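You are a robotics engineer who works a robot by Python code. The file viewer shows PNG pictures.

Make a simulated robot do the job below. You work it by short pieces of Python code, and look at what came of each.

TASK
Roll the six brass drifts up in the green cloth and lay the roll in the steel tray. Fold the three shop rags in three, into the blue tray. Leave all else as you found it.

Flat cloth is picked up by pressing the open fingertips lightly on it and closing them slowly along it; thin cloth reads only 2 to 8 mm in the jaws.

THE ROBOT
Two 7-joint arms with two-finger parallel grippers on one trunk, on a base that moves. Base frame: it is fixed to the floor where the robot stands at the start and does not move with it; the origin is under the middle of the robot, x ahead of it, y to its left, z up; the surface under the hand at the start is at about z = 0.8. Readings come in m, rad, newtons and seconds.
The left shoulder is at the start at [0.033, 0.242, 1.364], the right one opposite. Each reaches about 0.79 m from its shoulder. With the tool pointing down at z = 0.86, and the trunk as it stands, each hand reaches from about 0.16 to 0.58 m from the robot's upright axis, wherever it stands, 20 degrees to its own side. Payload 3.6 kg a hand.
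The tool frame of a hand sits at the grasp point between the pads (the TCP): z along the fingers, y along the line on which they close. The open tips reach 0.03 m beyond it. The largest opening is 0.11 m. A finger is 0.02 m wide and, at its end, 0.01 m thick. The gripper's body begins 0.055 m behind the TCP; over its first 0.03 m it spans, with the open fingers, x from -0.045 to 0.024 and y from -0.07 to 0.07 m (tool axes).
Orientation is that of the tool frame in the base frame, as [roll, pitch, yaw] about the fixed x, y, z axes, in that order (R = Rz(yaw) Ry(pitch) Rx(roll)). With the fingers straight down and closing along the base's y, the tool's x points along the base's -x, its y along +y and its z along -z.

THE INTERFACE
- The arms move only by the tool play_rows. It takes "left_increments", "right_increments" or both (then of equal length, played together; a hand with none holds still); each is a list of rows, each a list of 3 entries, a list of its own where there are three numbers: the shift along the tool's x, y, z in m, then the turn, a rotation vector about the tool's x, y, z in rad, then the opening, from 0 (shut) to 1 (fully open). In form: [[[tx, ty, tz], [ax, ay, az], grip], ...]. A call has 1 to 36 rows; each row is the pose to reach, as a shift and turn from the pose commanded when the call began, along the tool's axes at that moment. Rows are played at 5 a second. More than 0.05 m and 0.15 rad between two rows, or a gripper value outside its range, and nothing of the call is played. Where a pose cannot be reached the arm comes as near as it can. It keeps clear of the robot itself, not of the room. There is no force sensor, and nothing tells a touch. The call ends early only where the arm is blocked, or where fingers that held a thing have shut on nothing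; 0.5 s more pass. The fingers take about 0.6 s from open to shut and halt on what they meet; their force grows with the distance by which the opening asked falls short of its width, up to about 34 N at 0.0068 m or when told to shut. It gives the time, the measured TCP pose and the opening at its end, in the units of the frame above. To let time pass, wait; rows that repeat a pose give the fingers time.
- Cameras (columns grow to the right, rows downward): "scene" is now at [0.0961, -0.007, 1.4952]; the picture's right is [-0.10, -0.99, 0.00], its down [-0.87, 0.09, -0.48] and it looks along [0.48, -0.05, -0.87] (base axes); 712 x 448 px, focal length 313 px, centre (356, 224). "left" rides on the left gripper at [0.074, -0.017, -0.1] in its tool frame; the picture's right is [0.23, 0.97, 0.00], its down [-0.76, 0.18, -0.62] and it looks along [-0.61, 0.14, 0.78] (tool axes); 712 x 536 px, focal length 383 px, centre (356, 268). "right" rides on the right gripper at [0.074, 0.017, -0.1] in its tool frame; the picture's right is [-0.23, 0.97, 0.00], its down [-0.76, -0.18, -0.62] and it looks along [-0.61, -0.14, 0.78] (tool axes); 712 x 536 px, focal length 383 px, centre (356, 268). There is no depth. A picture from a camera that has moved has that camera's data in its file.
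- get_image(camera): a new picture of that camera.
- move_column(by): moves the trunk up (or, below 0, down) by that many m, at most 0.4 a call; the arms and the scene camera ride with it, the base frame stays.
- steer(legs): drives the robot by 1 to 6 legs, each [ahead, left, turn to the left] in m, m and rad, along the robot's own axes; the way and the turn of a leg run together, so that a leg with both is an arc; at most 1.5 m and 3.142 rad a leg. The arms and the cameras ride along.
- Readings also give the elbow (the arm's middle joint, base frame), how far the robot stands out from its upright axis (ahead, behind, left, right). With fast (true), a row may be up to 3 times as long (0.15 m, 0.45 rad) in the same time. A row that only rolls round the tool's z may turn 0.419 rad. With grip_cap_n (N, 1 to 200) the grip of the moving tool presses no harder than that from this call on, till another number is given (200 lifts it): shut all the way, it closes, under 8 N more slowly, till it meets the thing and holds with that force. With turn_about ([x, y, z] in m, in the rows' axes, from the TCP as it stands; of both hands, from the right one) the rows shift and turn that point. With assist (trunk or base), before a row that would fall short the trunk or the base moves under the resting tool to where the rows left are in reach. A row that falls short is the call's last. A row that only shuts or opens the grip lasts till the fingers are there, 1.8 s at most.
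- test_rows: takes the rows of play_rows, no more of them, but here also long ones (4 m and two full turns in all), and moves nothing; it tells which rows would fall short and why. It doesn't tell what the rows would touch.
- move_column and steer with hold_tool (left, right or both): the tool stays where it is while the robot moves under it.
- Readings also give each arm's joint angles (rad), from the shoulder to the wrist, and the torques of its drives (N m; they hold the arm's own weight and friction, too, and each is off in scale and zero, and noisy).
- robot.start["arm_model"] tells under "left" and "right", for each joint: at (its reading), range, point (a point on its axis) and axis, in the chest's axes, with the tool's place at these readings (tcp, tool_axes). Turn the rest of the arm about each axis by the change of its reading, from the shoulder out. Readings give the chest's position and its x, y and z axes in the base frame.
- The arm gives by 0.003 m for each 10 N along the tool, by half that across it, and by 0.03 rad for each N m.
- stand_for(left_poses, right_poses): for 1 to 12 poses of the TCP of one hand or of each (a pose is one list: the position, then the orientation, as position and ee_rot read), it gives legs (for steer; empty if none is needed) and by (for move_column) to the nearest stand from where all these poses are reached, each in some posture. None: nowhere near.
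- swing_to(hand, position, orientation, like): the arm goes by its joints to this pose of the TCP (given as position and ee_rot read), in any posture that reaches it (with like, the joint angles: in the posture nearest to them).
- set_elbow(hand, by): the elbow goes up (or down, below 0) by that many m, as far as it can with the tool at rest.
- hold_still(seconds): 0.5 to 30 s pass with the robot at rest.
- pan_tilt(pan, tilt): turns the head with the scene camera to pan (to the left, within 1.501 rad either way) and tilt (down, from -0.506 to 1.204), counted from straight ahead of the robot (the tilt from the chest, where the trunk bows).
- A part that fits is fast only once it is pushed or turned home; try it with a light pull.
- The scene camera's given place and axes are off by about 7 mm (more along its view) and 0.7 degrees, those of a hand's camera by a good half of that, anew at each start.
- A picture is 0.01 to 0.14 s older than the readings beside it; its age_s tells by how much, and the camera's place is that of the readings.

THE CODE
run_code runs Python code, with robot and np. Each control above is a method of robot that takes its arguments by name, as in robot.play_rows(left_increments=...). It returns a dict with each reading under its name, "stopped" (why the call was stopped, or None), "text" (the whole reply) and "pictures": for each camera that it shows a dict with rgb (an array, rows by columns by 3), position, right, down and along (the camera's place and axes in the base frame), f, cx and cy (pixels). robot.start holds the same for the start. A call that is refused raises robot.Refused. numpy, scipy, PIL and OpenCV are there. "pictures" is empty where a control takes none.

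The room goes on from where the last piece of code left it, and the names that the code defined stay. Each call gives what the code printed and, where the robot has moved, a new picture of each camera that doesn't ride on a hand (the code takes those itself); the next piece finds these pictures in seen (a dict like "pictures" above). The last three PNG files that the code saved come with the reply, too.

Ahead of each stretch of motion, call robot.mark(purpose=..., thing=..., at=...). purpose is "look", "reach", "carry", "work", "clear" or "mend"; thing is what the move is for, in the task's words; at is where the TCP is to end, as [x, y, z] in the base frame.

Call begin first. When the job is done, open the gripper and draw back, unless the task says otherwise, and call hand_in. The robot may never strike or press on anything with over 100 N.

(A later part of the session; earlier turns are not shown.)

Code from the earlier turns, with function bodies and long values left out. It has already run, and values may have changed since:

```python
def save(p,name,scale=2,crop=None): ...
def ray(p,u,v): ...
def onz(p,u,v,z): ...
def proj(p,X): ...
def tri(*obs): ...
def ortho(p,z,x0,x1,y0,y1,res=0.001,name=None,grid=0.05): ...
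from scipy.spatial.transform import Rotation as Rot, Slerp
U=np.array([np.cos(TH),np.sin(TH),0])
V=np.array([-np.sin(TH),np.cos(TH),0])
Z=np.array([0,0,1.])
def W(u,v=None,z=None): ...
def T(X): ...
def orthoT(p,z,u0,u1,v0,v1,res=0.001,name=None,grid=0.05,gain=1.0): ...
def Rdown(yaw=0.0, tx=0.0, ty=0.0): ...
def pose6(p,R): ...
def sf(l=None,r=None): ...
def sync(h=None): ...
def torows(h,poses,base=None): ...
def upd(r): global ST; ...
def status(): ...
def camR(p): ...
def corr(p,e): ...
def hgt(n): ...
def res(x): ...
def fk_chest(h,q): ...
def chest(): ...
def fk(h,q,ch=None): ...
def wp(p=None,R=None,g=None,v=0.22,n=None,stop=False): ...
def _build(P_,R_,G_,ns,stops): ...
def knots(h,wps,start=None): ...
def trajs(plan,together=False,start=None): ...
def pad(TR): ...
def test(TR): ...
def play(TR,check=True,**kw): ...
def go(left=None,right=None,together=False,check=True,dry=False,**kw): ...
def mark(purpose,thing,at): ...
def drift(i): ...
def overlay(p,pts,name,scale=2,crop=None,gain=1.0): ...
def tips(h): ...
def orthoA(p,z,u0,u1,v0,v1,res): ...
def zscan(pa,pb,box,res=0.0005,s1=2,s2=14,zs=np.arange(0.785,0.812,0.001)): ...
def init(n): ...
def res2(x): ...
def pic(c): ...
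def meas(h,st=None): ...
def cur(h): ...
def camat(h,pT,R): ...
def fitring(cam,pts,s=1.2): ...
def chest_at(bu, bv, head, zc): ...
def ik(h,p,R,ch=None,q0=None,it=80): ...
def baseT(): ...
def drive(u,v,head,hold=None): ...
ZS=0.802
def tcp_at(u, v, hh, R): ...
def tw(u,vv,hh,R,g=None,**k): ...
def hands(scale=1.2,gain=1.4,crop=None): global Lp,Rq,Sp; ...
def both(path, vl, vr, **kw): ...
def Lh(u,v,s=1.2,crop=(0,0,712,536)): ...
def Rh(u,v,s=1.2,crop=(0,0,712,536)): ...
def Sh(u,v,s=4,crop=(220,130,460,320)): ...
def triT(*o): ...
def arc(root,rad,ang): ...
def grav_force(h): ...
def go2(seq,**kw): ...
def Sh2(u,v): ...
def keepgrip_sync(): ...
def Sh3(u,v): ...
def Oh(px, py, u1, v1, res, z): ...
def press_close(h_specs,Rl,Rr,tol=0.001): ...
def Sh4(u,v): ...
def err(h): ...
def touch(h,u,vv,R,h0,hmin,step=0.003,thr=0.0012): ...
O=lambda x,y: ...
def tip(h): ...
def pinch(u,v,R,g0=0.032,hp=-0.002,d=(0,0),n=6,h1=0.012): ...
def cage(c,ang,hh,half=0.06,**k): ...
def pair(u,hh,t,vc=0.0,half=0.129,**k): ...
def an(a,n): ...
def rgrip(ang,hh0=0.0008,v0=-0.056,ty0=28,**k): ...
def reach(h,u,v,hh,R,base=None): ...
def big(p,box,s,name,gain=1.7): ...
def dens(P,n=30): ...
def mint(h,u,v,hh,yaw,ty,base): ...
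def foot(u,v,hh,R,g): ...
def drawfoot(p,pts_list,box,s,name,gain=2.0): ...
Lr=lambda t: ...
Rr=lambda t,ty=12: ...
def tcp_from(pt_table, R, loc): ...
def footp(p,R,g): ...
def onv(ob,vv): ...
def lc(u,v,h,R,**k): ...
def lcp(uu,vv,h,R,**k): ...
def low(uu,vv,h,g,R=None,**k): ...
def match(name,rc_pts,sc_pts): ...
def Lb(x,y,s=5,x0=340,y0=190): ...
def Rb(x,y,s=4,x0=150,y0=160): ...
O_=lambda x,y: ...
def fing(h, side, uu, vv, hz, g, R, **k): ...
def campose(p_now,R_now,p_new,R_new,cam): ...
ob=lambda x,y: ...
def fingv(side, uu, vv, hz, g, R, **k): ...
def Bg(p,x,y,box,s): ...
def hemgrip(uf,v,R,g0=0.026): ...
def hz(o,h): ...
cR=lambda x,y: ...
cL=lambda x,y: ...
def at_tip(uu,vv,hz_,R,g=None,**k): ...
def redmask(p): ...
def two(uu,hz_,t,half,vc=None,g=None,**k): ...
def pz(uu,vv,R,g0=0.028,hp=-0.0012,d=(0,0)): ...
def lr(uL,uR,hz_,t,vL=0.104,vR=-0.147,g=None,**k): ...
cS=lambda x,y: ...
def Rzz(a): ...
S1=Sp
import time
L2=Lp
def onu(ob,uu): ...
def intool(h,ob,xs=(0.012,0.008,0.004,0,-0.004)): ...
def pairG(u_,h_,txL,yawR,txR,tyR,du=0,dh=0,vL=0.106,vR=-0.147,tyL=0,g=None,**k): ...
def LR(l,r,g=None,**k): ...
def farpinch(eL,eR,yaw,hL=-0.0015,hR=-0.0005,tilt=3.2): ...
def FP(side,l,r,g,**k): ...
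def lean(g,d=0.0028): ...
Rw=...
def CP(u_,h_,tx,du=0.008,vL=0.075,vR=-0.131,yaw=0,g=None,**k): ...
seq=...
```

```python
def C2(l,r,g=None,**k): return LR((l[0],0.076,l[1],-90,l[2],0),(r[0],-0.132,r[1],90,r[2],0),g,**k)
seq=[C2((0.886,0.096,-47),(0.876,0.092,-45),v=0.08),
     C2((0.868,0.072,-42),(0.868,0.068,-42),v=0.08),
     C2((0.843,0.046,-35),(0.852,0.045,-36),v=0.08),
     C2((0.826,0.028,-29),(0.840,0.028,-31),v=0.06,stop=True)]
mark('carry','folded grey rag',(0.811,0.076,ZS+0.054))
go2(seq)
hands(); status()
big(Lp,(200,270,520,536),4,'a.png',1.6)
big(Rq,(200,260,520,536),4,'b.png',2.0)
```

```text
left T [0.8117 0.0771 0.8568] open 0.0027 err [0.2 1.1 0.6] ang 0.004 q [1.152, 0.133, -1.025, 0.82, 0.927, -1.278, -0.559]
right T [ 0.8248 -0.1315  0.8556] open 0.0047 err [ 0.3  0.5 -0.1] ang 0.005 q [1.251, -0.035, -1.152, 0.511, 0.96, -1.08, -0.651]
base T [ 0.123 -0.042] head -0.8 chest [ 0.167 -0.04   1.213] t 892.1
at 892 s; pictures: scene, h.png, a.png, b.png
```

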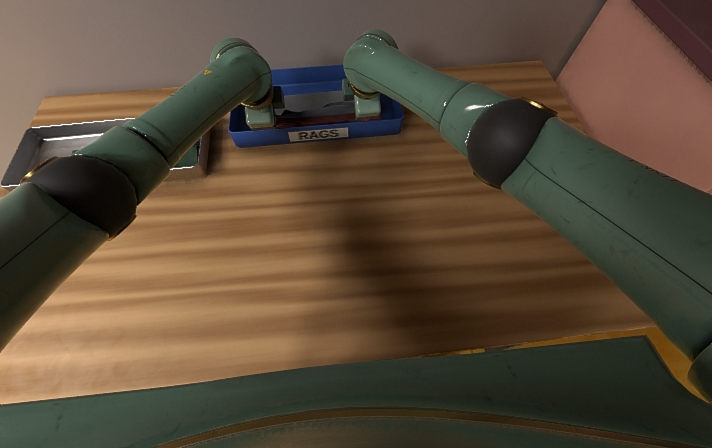

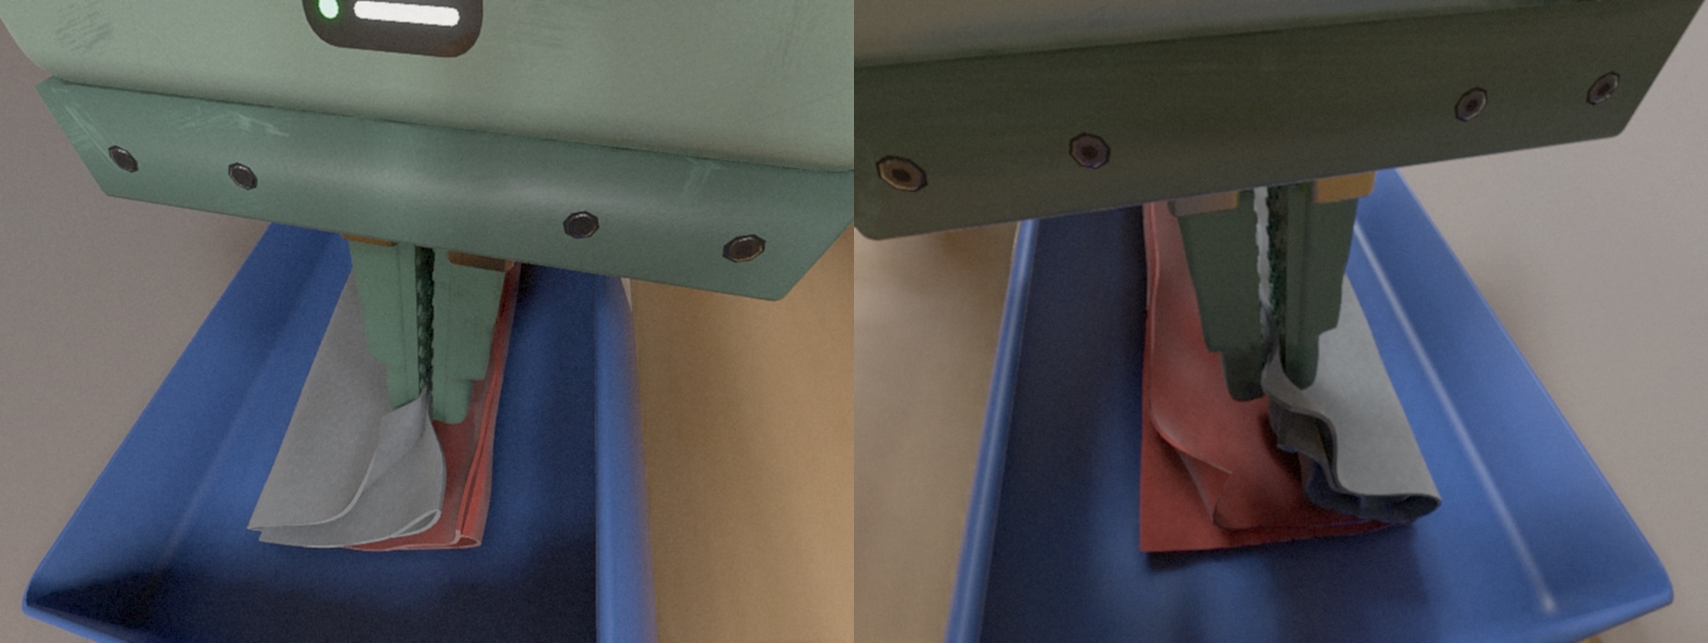

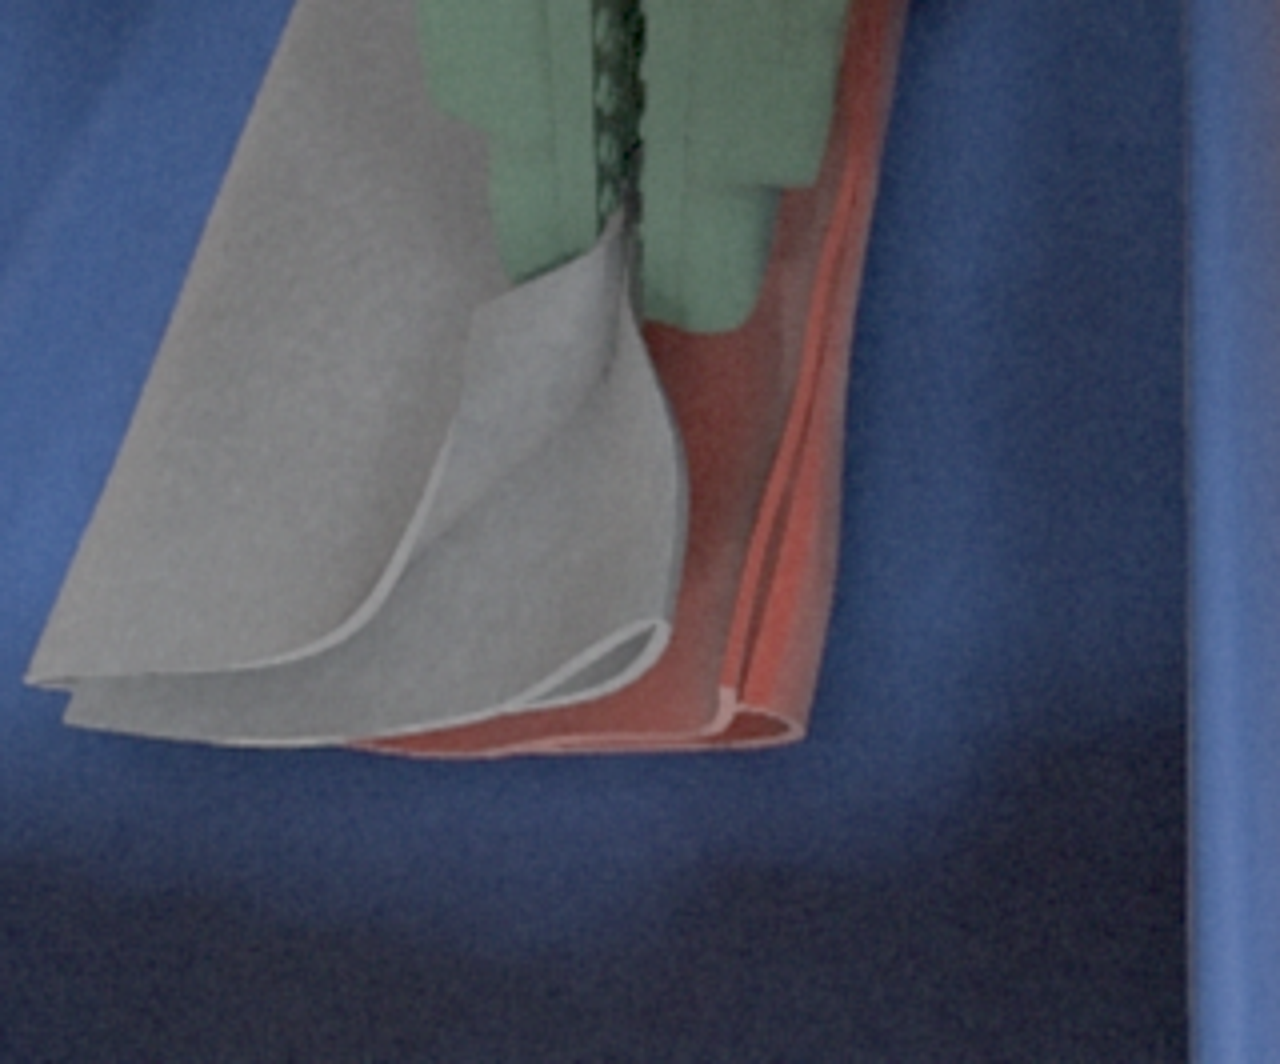

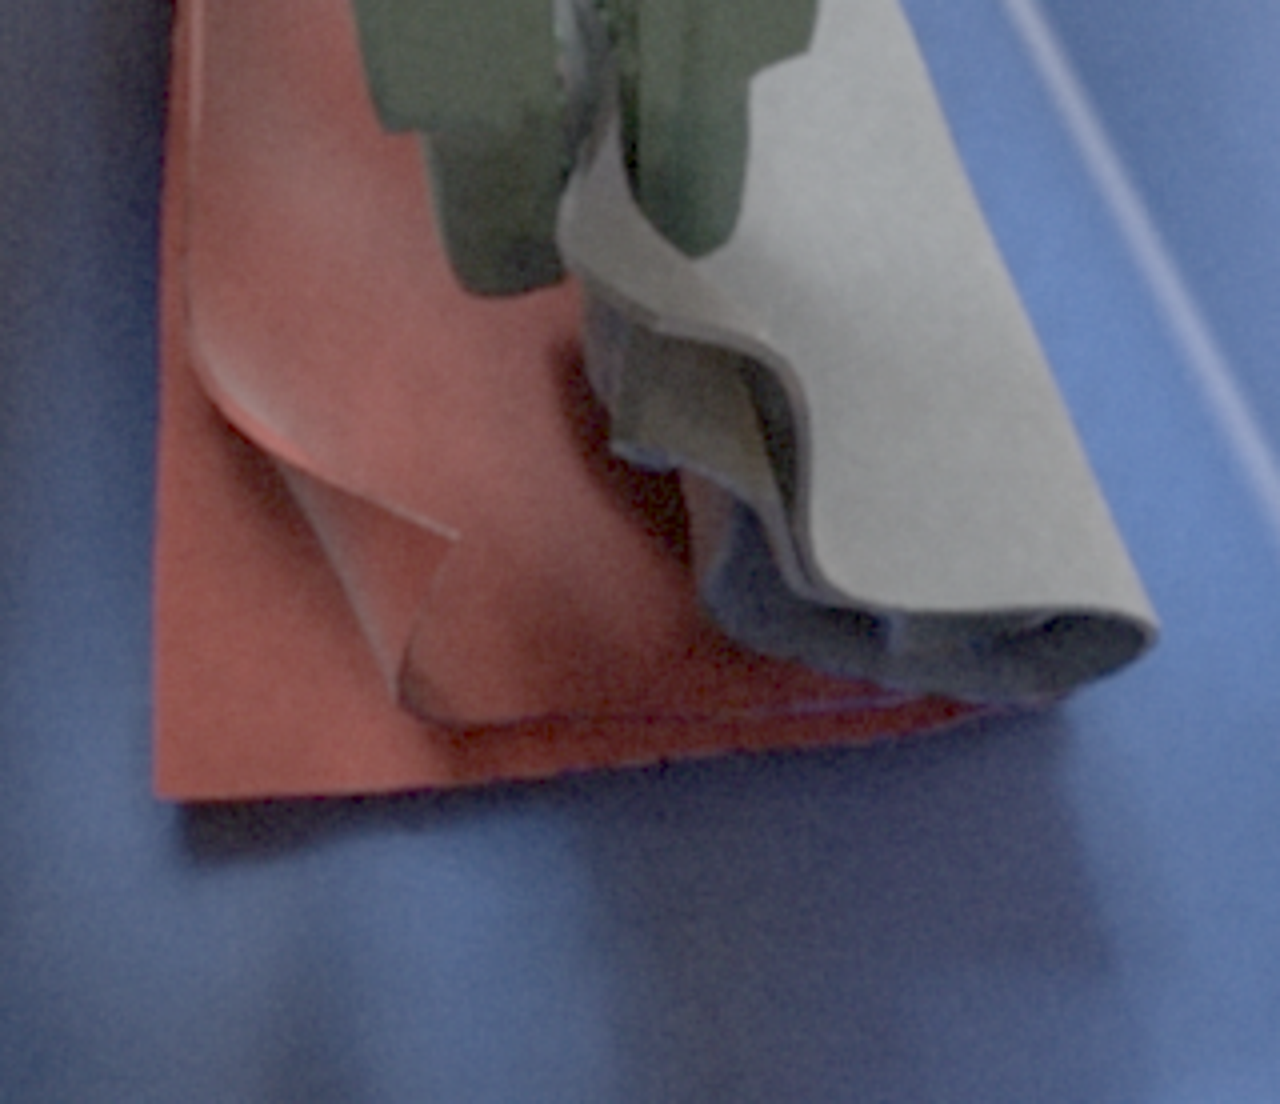

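```python
RLa=Rdown(-90,-29,0); RRa=Rdown(90,-31,0)
seq=[(fing('left',-1,0.824,0.076,0.027,0.016,RLa,n=3),fing('right',1,0.841,-0.132,0.033,0.022,RRa,n=3)),
     (fing('left',-1,0.817,0.076,0.045,0.02,RLa,n=3),fing('right',1,0.829,-0.132,0.048,0.024,RRa,n=3)),
     (at_tip(0.80,0.080,0.095,RLa,0.03,n=3,stop=True),at_tip(0.80,-0.14,0.095,RRa,0.03,n=3,stop=True))]
mark('clear','folded grey rag',(0.785,0.08,ZS+0.12))
go2(seq)
hands(); status()
big(Lp,(150,230,520,536),3.5,'a.png',1.6)
big(Rq,(200,220,570,536),3.5,'b.png',2.0)
```

```text
left T [0.7859 0.0809 0.9238] open 0.03 err [0.4 0.9 0.6] ang 0.006 q [1.154, 0.269, -0.99, 1.192, 1.058, -1.593, -0.353]
right T [ 0.7847 -0.1396  0.9229] open 0.03 err [0.1 0.4 0.2] ang 0.004 q [1.22, 0.227, -1.138, 1.143, 1.059, -1.496, -0.304]
base T [ 0.123 -0.042] head -0.8 chest [ 0.167 -0.04   1.213] t 894.7
at 895 s; pictures: scene, h.png, a.png, b.png
```

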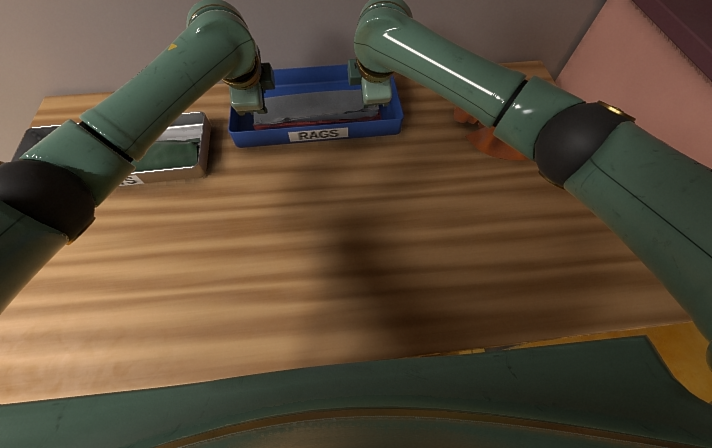

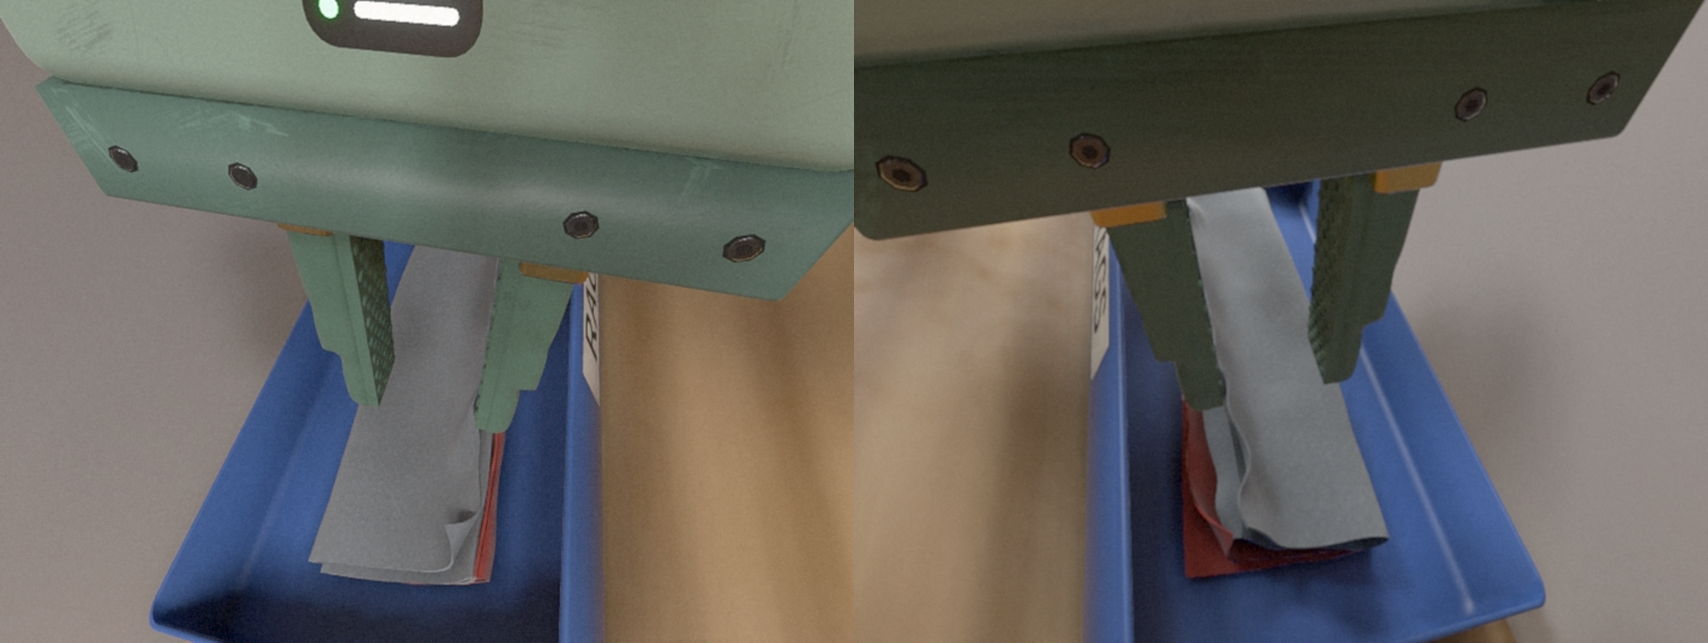

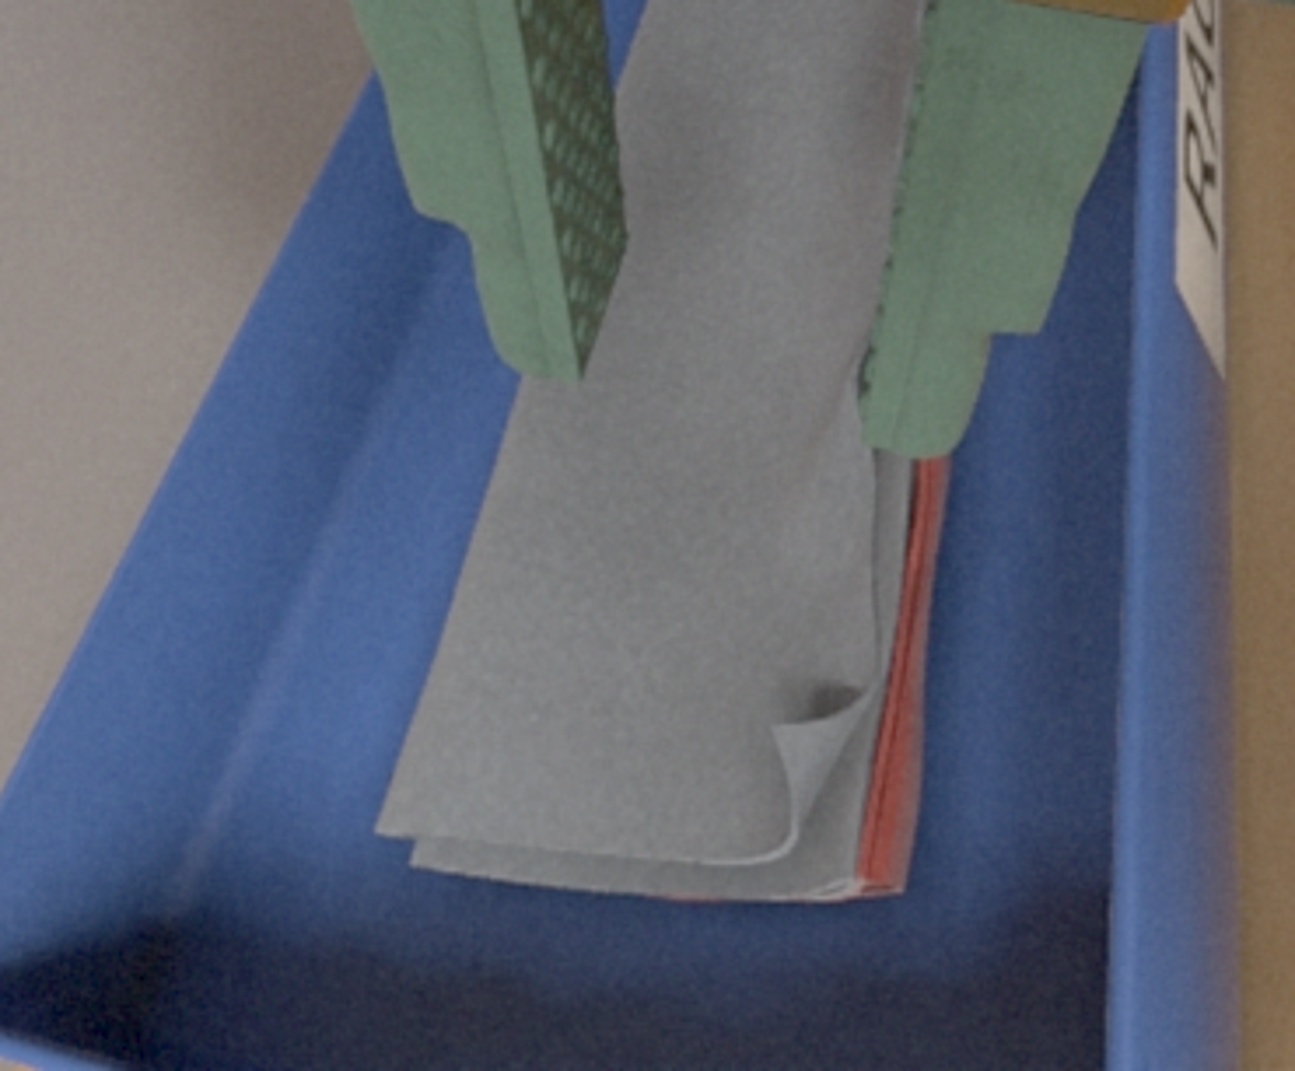

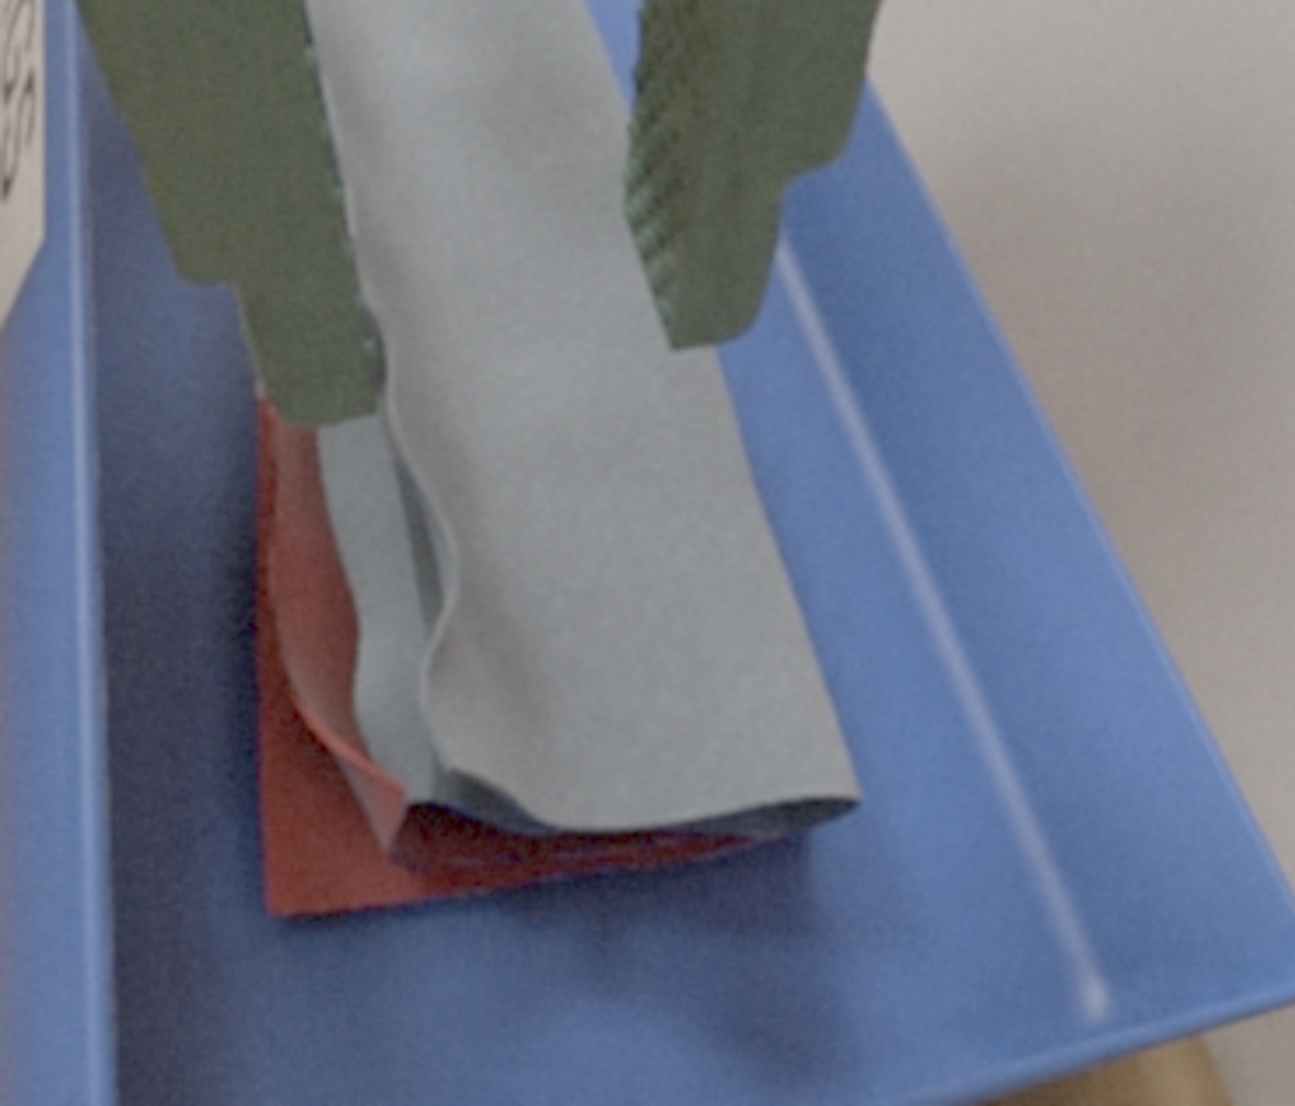

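```python
for n_,o in (('Lfar',Lh(310,562)),('Lnear',Lh(474,578)),('Rfar',Rh(1388,540)),('Rnear',Rh(1228,525)),('Rnear2',Rh(1203,420))):
    print(n_,hz(o,0.014),hz(o,0.022))
overlay(Sp,[],'s.png',6,crop=(210,50,420,150),gain=1.5)
overlay(S1,[],'a.png',9,crop=(440,85,560,175),gain=1.6)
big(L2,(180,370,320,450),8,'b.png',1.4)
```

```text
Lfar [0.9091 0.1219] [0.9013 0.1233]
Lnear [0.8174 0.1182] [0.8134 0.1198]
Rfar [ 0.912  -0.1726] [ 0.9038 -0.1745]
Rnear [ 0.8233 -0.1598] [ 0.819  -0.1623]
Rnear2 [ 0.8184 -0.1103] [ 0.8143 -0.115 ]
at 895 s; pictures: s.png, a.png, b.png
```

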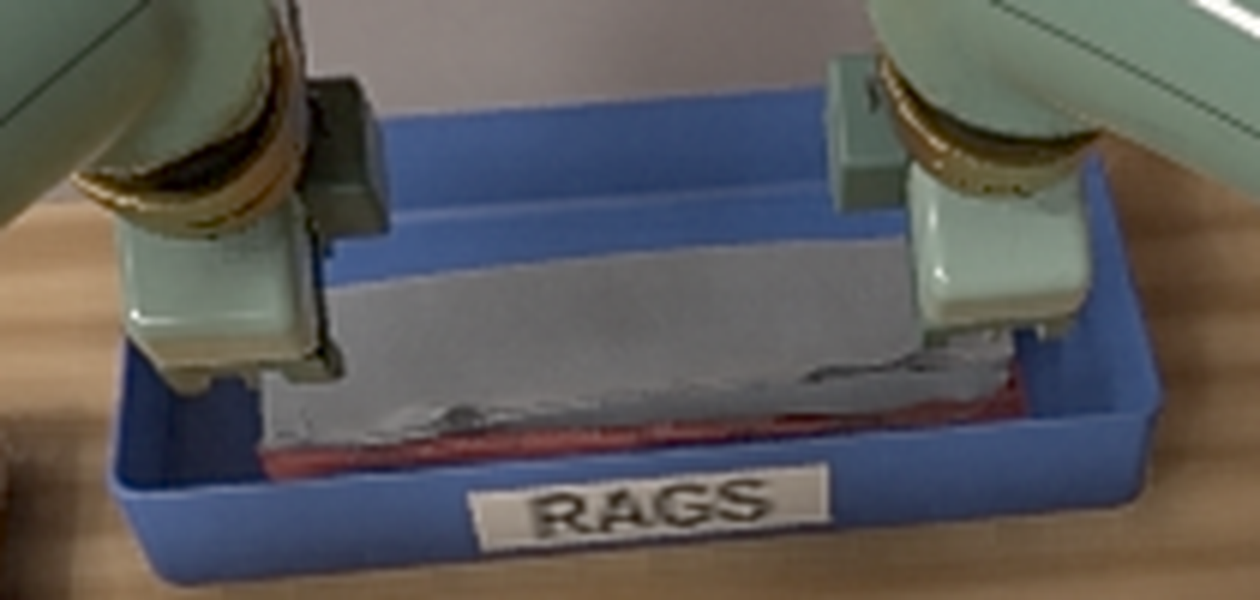

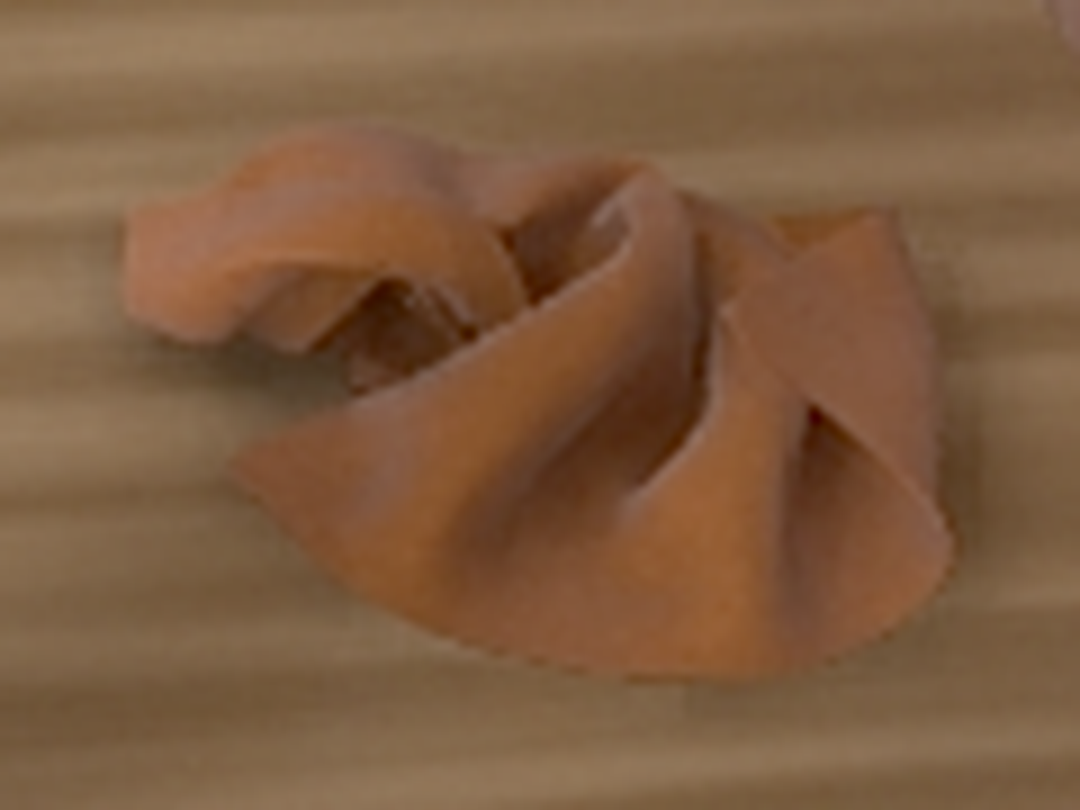

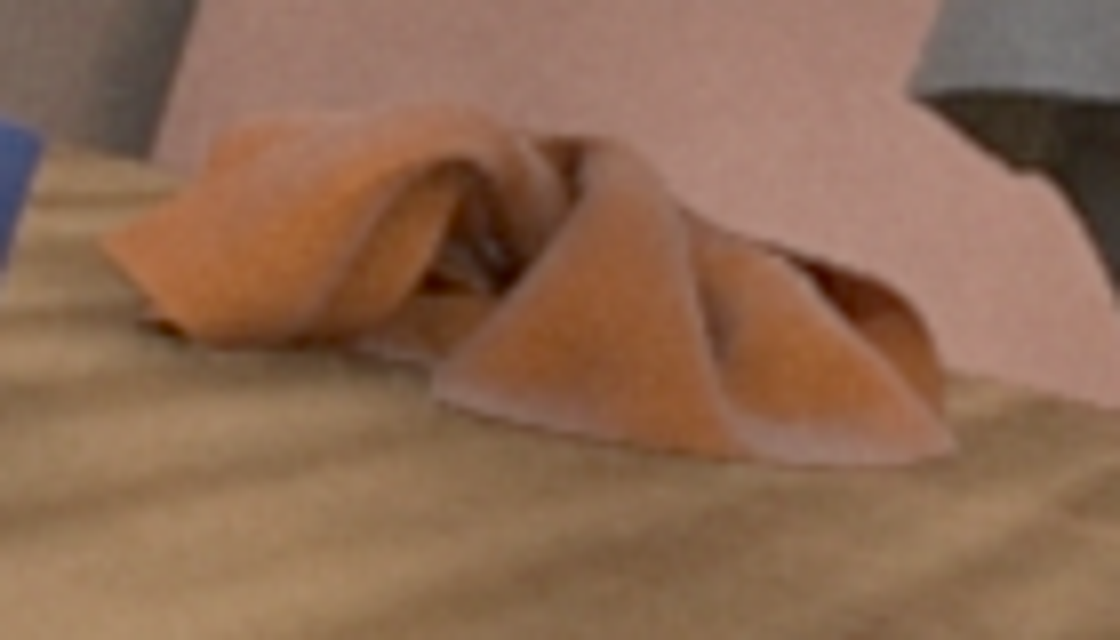

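```python
def So(x,y): return (S1,440+x/9,85+y/9)
bb=(180,370,320,450)
print('P',triT(So(228,468),Bg(L2,432,395,bb,8)), hz(So(228,468),0.002))
E=[hz(So(*p),0.002) for p in ((228,468),(290,535),(350,590),(450,640),(600,675),(750,680),(880,640),(950,550))]
print(np.array(E)); print(np.cumsum(np.linalg.norm(np.diff(E,axis=0),axis=1)))
print('E2',triT(So(400,385),Bg(L2,490,310,bb,8)))
d1=E[2]-E[0]; d1/=np.linalg.norm(d1); print(d1,np.degrees(np.arctan2(-d1[1],-d1[0]))+180)
for yw in (205,215,225):
    q,e,_=reach('right',0.73,-0.375,0.0,Rdown(yw,0,0)); print(yw,q.round(2),round(e,4))
```

```text
P (array([ 0.7508, -0.3639,  0.    ]), [1.6, 1.8]) [ 0.7443 -0.3622]
[[ 0.7443 -0.3622]
 [ 0.7204 -0.3715]
 [ 0.7011 -0.3813]
 [ 0.6827 -0.4011]
 [ 0.6679 -0.4343]
 [ 0.6623 -0.4704]
 [ 0.6709 -0.5071]
 [ 0.6971 -0.536 ]]
[0.02564566 0.04729122 0.07432083 0.11067025 0.14720201 0.18489618
 0.22390451]
E2 (array([ 0.7607, -0.4083,  0.0129]), [1.1, 1.2])
[-0.91459557 -0.4043698 ] 203.8516417320446
205 [ 1.23  0.46 -1.16  0.7   1.65 -1.64 -2.9 ] 0.0
215 [ 1.21  0.45 -1.09  0.7   1.6  -1.67 -2.97] 0.0286
225 [ 1.19  0.44 -1.05  0.71  1.58 -1.69 -2.97] 0.0801
at 895 s; pictures: none, as the robot has not moved
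```

```python
def Redge(yaw,nout,tilt):
    # vertical tool with given yaw, leaned toward the table direction nout (that finger lower)
    n3=U*nout[0]+V*nout[1]; ax=np.cross(Z,n3); ax/=np.linalg.norm(ax)
    return Rot.from_rotvec(ax*np.radians(tilt)).as_matrix()@Rdown(yaw,0,0)
yw=198; nout=np.array([-np.sin(np.radians(yw-180)),np.cos(np.radians(yw-180))])
Ro=Redge(yw,nout,3.2); print(nout,T(Ro[:,2]).round(3),T(Ro[:,1]).round(3))
Rw=[at_tip(0.765,-0.24,0.115,Rdown(135,-17,0),0.032,n=6),at_tip(0.742,-0.345,0.09,Rdown(182,-4,-2),0.034,n=6),at_tip(0.738,-0.374,0.05,Ro,0.034,n=5,stop=True)]
Lw=[at_tip(0.72,0.10,0.135,Rdown(-90,-22,-15),0.035,n=6),at_tip(0.60,0.14,0.165,Rdown(-90,-8,-48),0.045,n=6),at_tip(0.55,0.15,0.17,Rdown(-90,0,-65),0.05,n=5,stop=True)]
go(Lw,Rw,together=True,dry=True)
mark('reach','orange rag, first corner',(0.738,-0.374,ZS+0.08))
go(Lw,Rw,together=True)
hands(); status()
big(Rq,(150,200,600,536),3,'a.png',1.6)
```

```text
[-0.30901699  0.95105652] [ 0.017 -0.053 -0.998] [ 0.309 -0.95   0.056]
(True, 'every row is in reach', 17)
left T [0.5497 0.1779 0.9855] open 0.0491 err [-0.3  0.7  0.9] ang 0.003 q [0.445, 0.958, -0.367, 1.819, 2.494, -1.491, -0.813]
right T [ 0.7377 -0.3723  0.8827] open 0.0331 err [0.2 0.1 0.8] ang 0.005 q [1.265, 0.482, -1.068, 0.81, 1.618, -1.824, -2.649]
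base T [ 0.123 -0.042] head -0.8 chest [ 0.167 -0.04   1.212] t 898.7
at 899 s; pictures: scene, h.png, a.png
```

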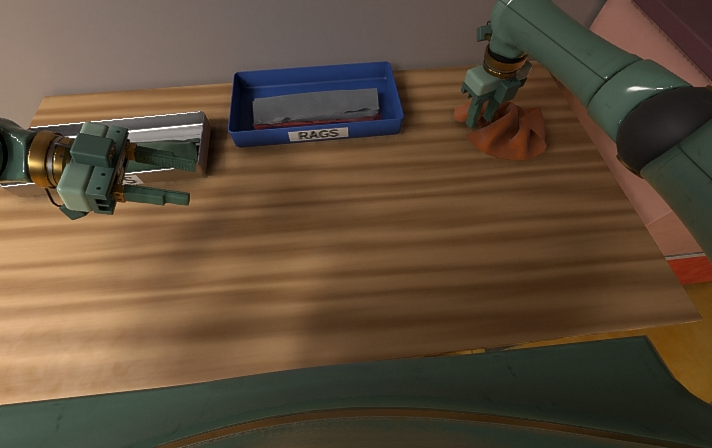

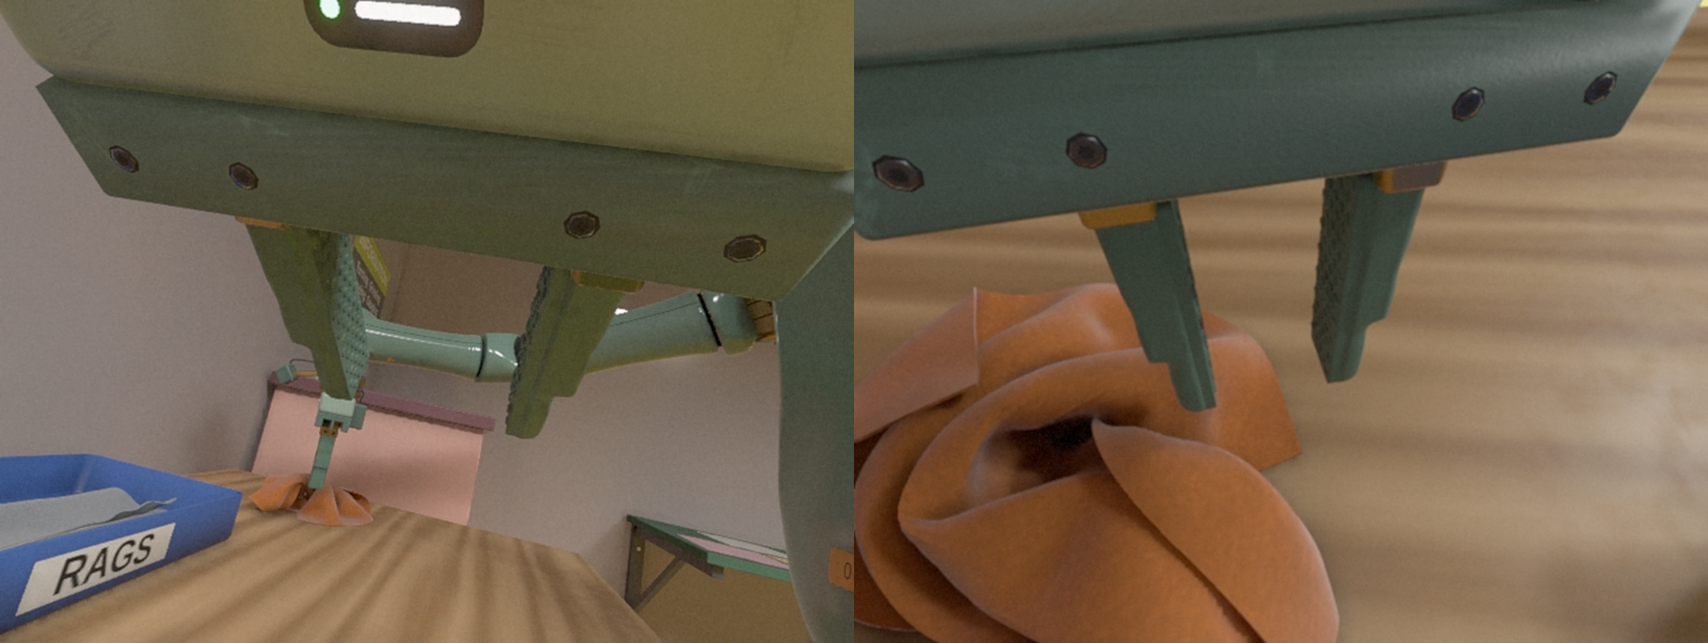

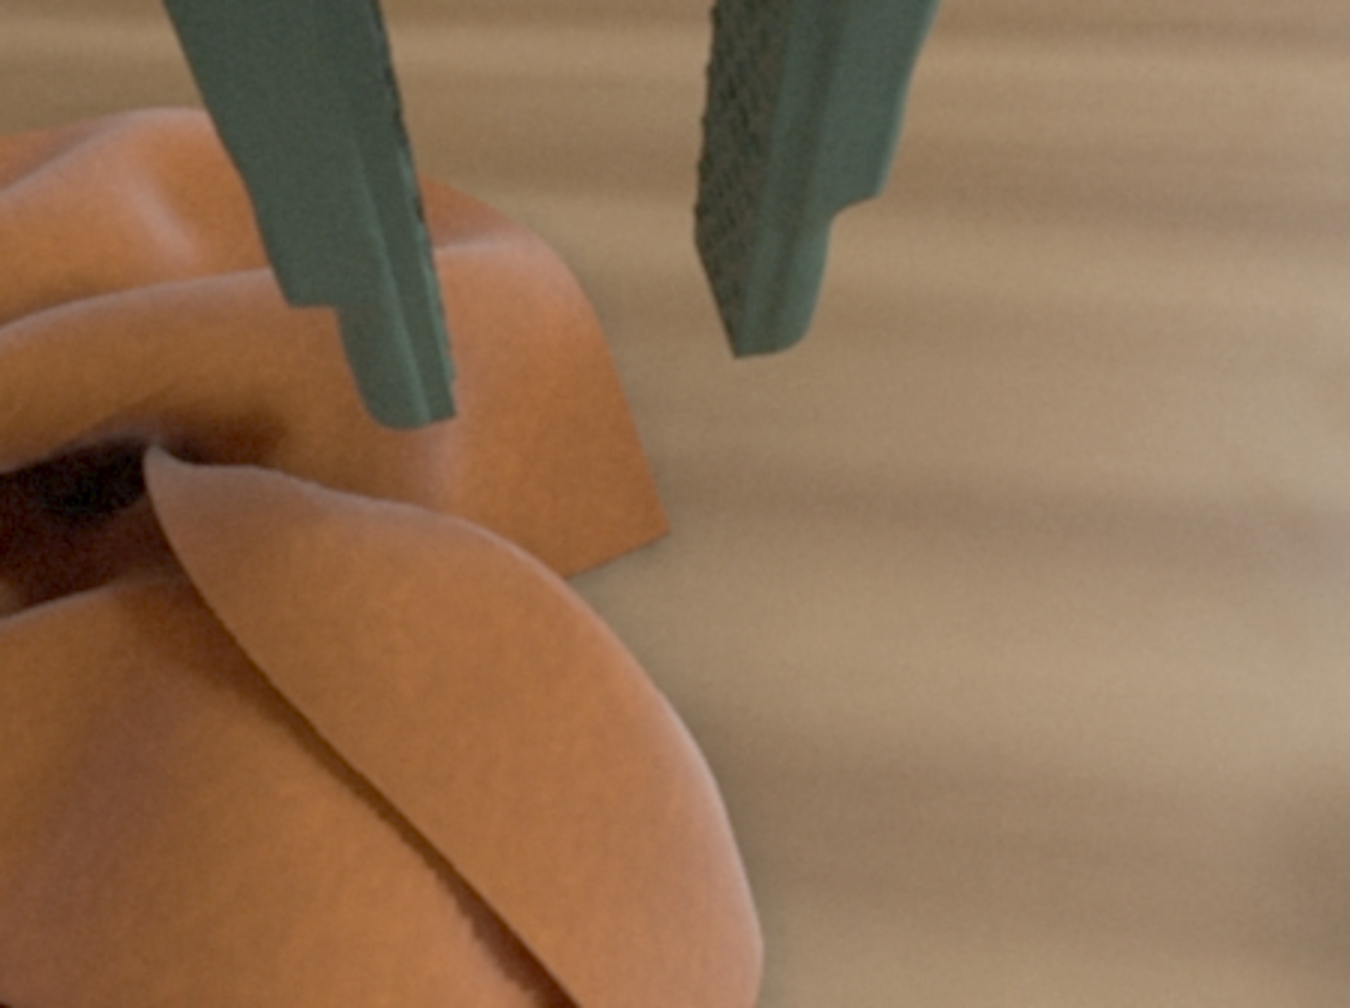

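```python
bx=(150,200,600,536)
P_=hz(Bg(Rq,670,531,bx,3),0.0015); e1=hz(Bg(Rq,600,330,bx,3),0.0015); e2=hz(Bg(Rq,570,576,bx,3),0.0015)
print(P_,e1,e2)
d1=(e1-P_)/np.linalg.norm(e1-P_); print(d1,np.degrees(np.arctan2(-d1[1],-d1[0]))+180)
nin=np.array([-d1[1],d1[0]]); nin*= (1 if nin[1]<0 else -1); print(nin)
c0=P_+0.013*d1+0.011*nin; print(c0)
```

```text
[ 0.7445 -0.3623] [ 0.7083 -0.377 ] [ 0.7527 -0.3773]
[-0.92652235 -0.37623974] 202.10095693521612
[ 0.37623974 -0.92652235]
[ 0.73659385 -0.37738286]
at 899 s; pictures: none, as the robot has not moved
```

```python
yw=200; Ro=Redge(yw,-nin,3.4)
c0=P_+0.013*d1+0.0095*nin; c1=c0+0.004*nin
Rw=[at_tip(*c0,0.008,Ro,0.032,n=3),at_tip(*c0,-0.0008,Ro,0.032,n=3,stop=True),at_tip(*c1,-0.0008,Ro,0.004,n=7),at_tip(*c1,0.0002,Ro,0,n=2,stop=True)]
mark('reach','orange rag, first corner',(c1[0],c1[1],ZS+0.03))
go(right=Rw)
hands(); status()
big(Rq,(230,260,490,440),5,'a.png',1.6)
```

```text
left T [0.5501 0.1783 0.9851] open 0.0491 err [0.1 1.1 0.5] ang 0.003 q [0.447, 0.958, -0.368, 1.815, 2.492, -1.492, -0.813]
right T [ 0.7374 -0.3777  0.8342] open 0.002 err [0.5 0.4 2.1] ang 0.005 q [1.216, 0.421, -1.068, 0.654, 1.515, -1.651, -2.833]
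base T [ 0.123 -0.042] head -0.8 chest [ 0.166 -0.04   1.212] t 908.7
at 909 s; pictures: scene, h.png, a.png
```

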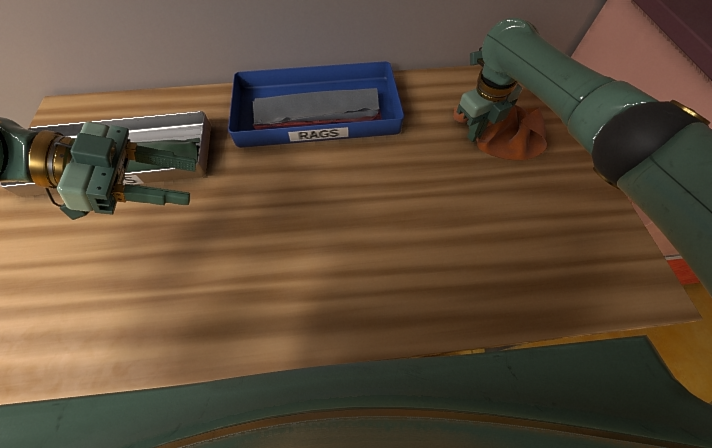

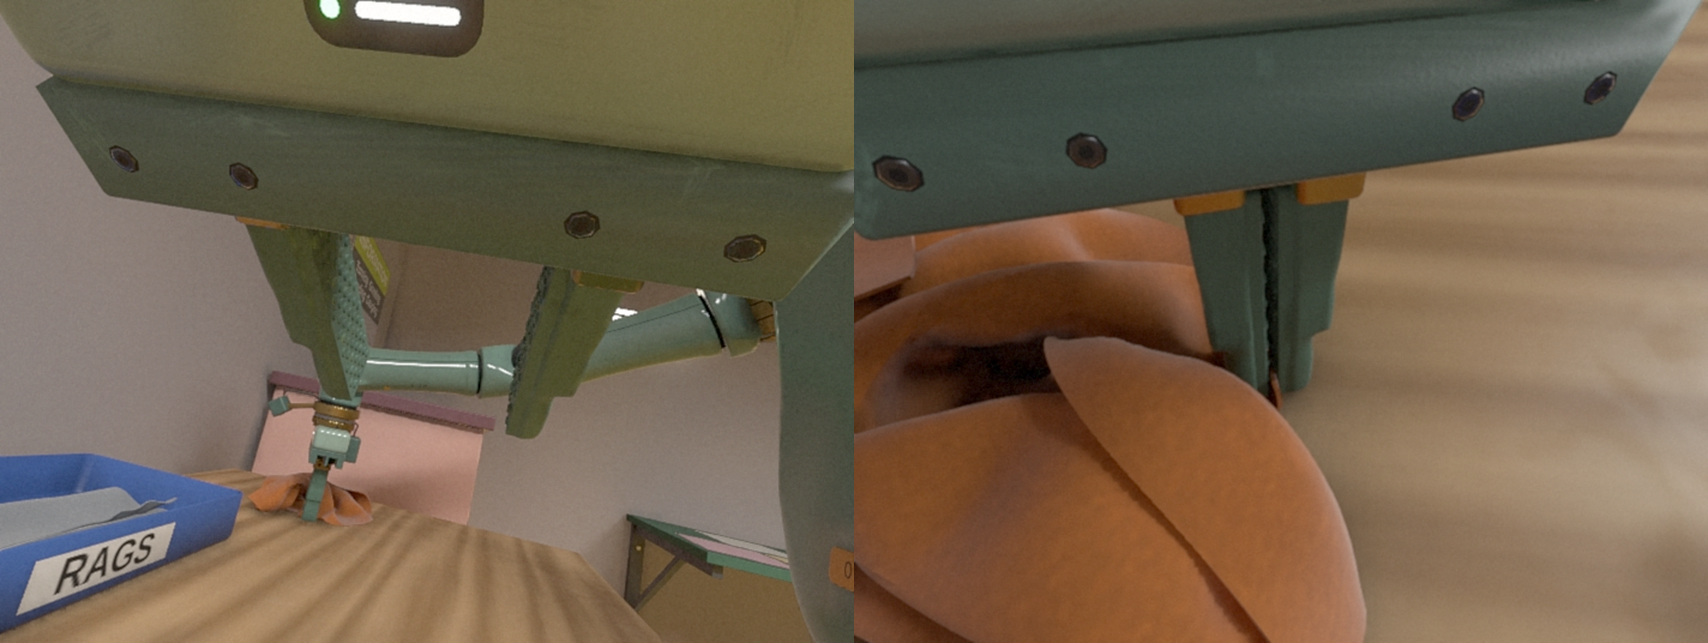

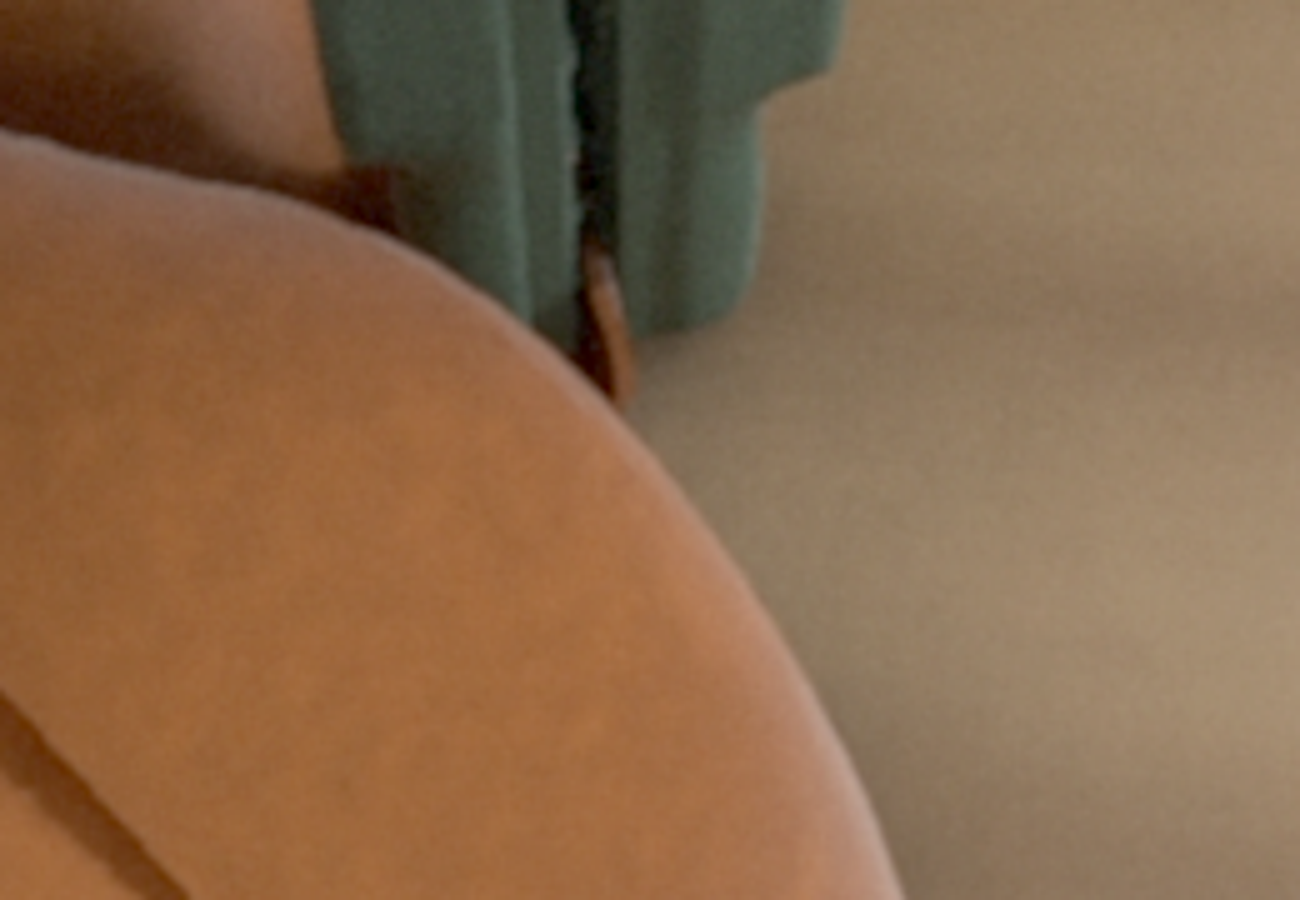

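```python
Rn=Rdown(178,0,43)
Rw=[at_tip(0.725,-0.375,0.10,Rdown(195,-3,5),v=0.15),at_tip(0.67,-0.33,0.27,Rdown(188,-8,20),v=0.2),at_tip(0.60,-0.20,0.39,Rdown(181,-4,36),v=0.17),
    at_tip(0.575,-0.10,0.43,Rn,v=0.10),at_tip(0.57,-0.07,0.44,Rn,n=5,stop=True)]
go(right=Rw,dry=True)
mark('carry','orange rag, hang by a corner',(0.57,-0.09,ZS+0.462))
go(right=Rw)
time.sleep(2.5)
hands(); status()
big(Lp,(220,190,480,536),3,'a.png',1.5)
overlay(Sp,[],'s.png',4,crop=(220,0,450,250),gain=1.5)
```

```text
(True, 'every row is in reach', 26)
left T [0.5501 0.1782 0.985 ] open 0.0491 err [0.1 1.  0.4] ang 0.003 q [0.447, 0.956, -0.368, 1.815, 2.492, -1.492, -0.813]
right T [ 0.5702 -0.0899  1.2642] open 0.002 err [0.2 0.6 0.3] ang 0.002 q [1.752, 0.579, -1.007, 1.723, 2.517, -1.73, -1.323]
base T [ 0.123 -0.042] head -0.8 chest [ 0.167 -0.04   1.213] t 914.2
at 918 s; pictures: scene, h.png, a.png, s.png
```

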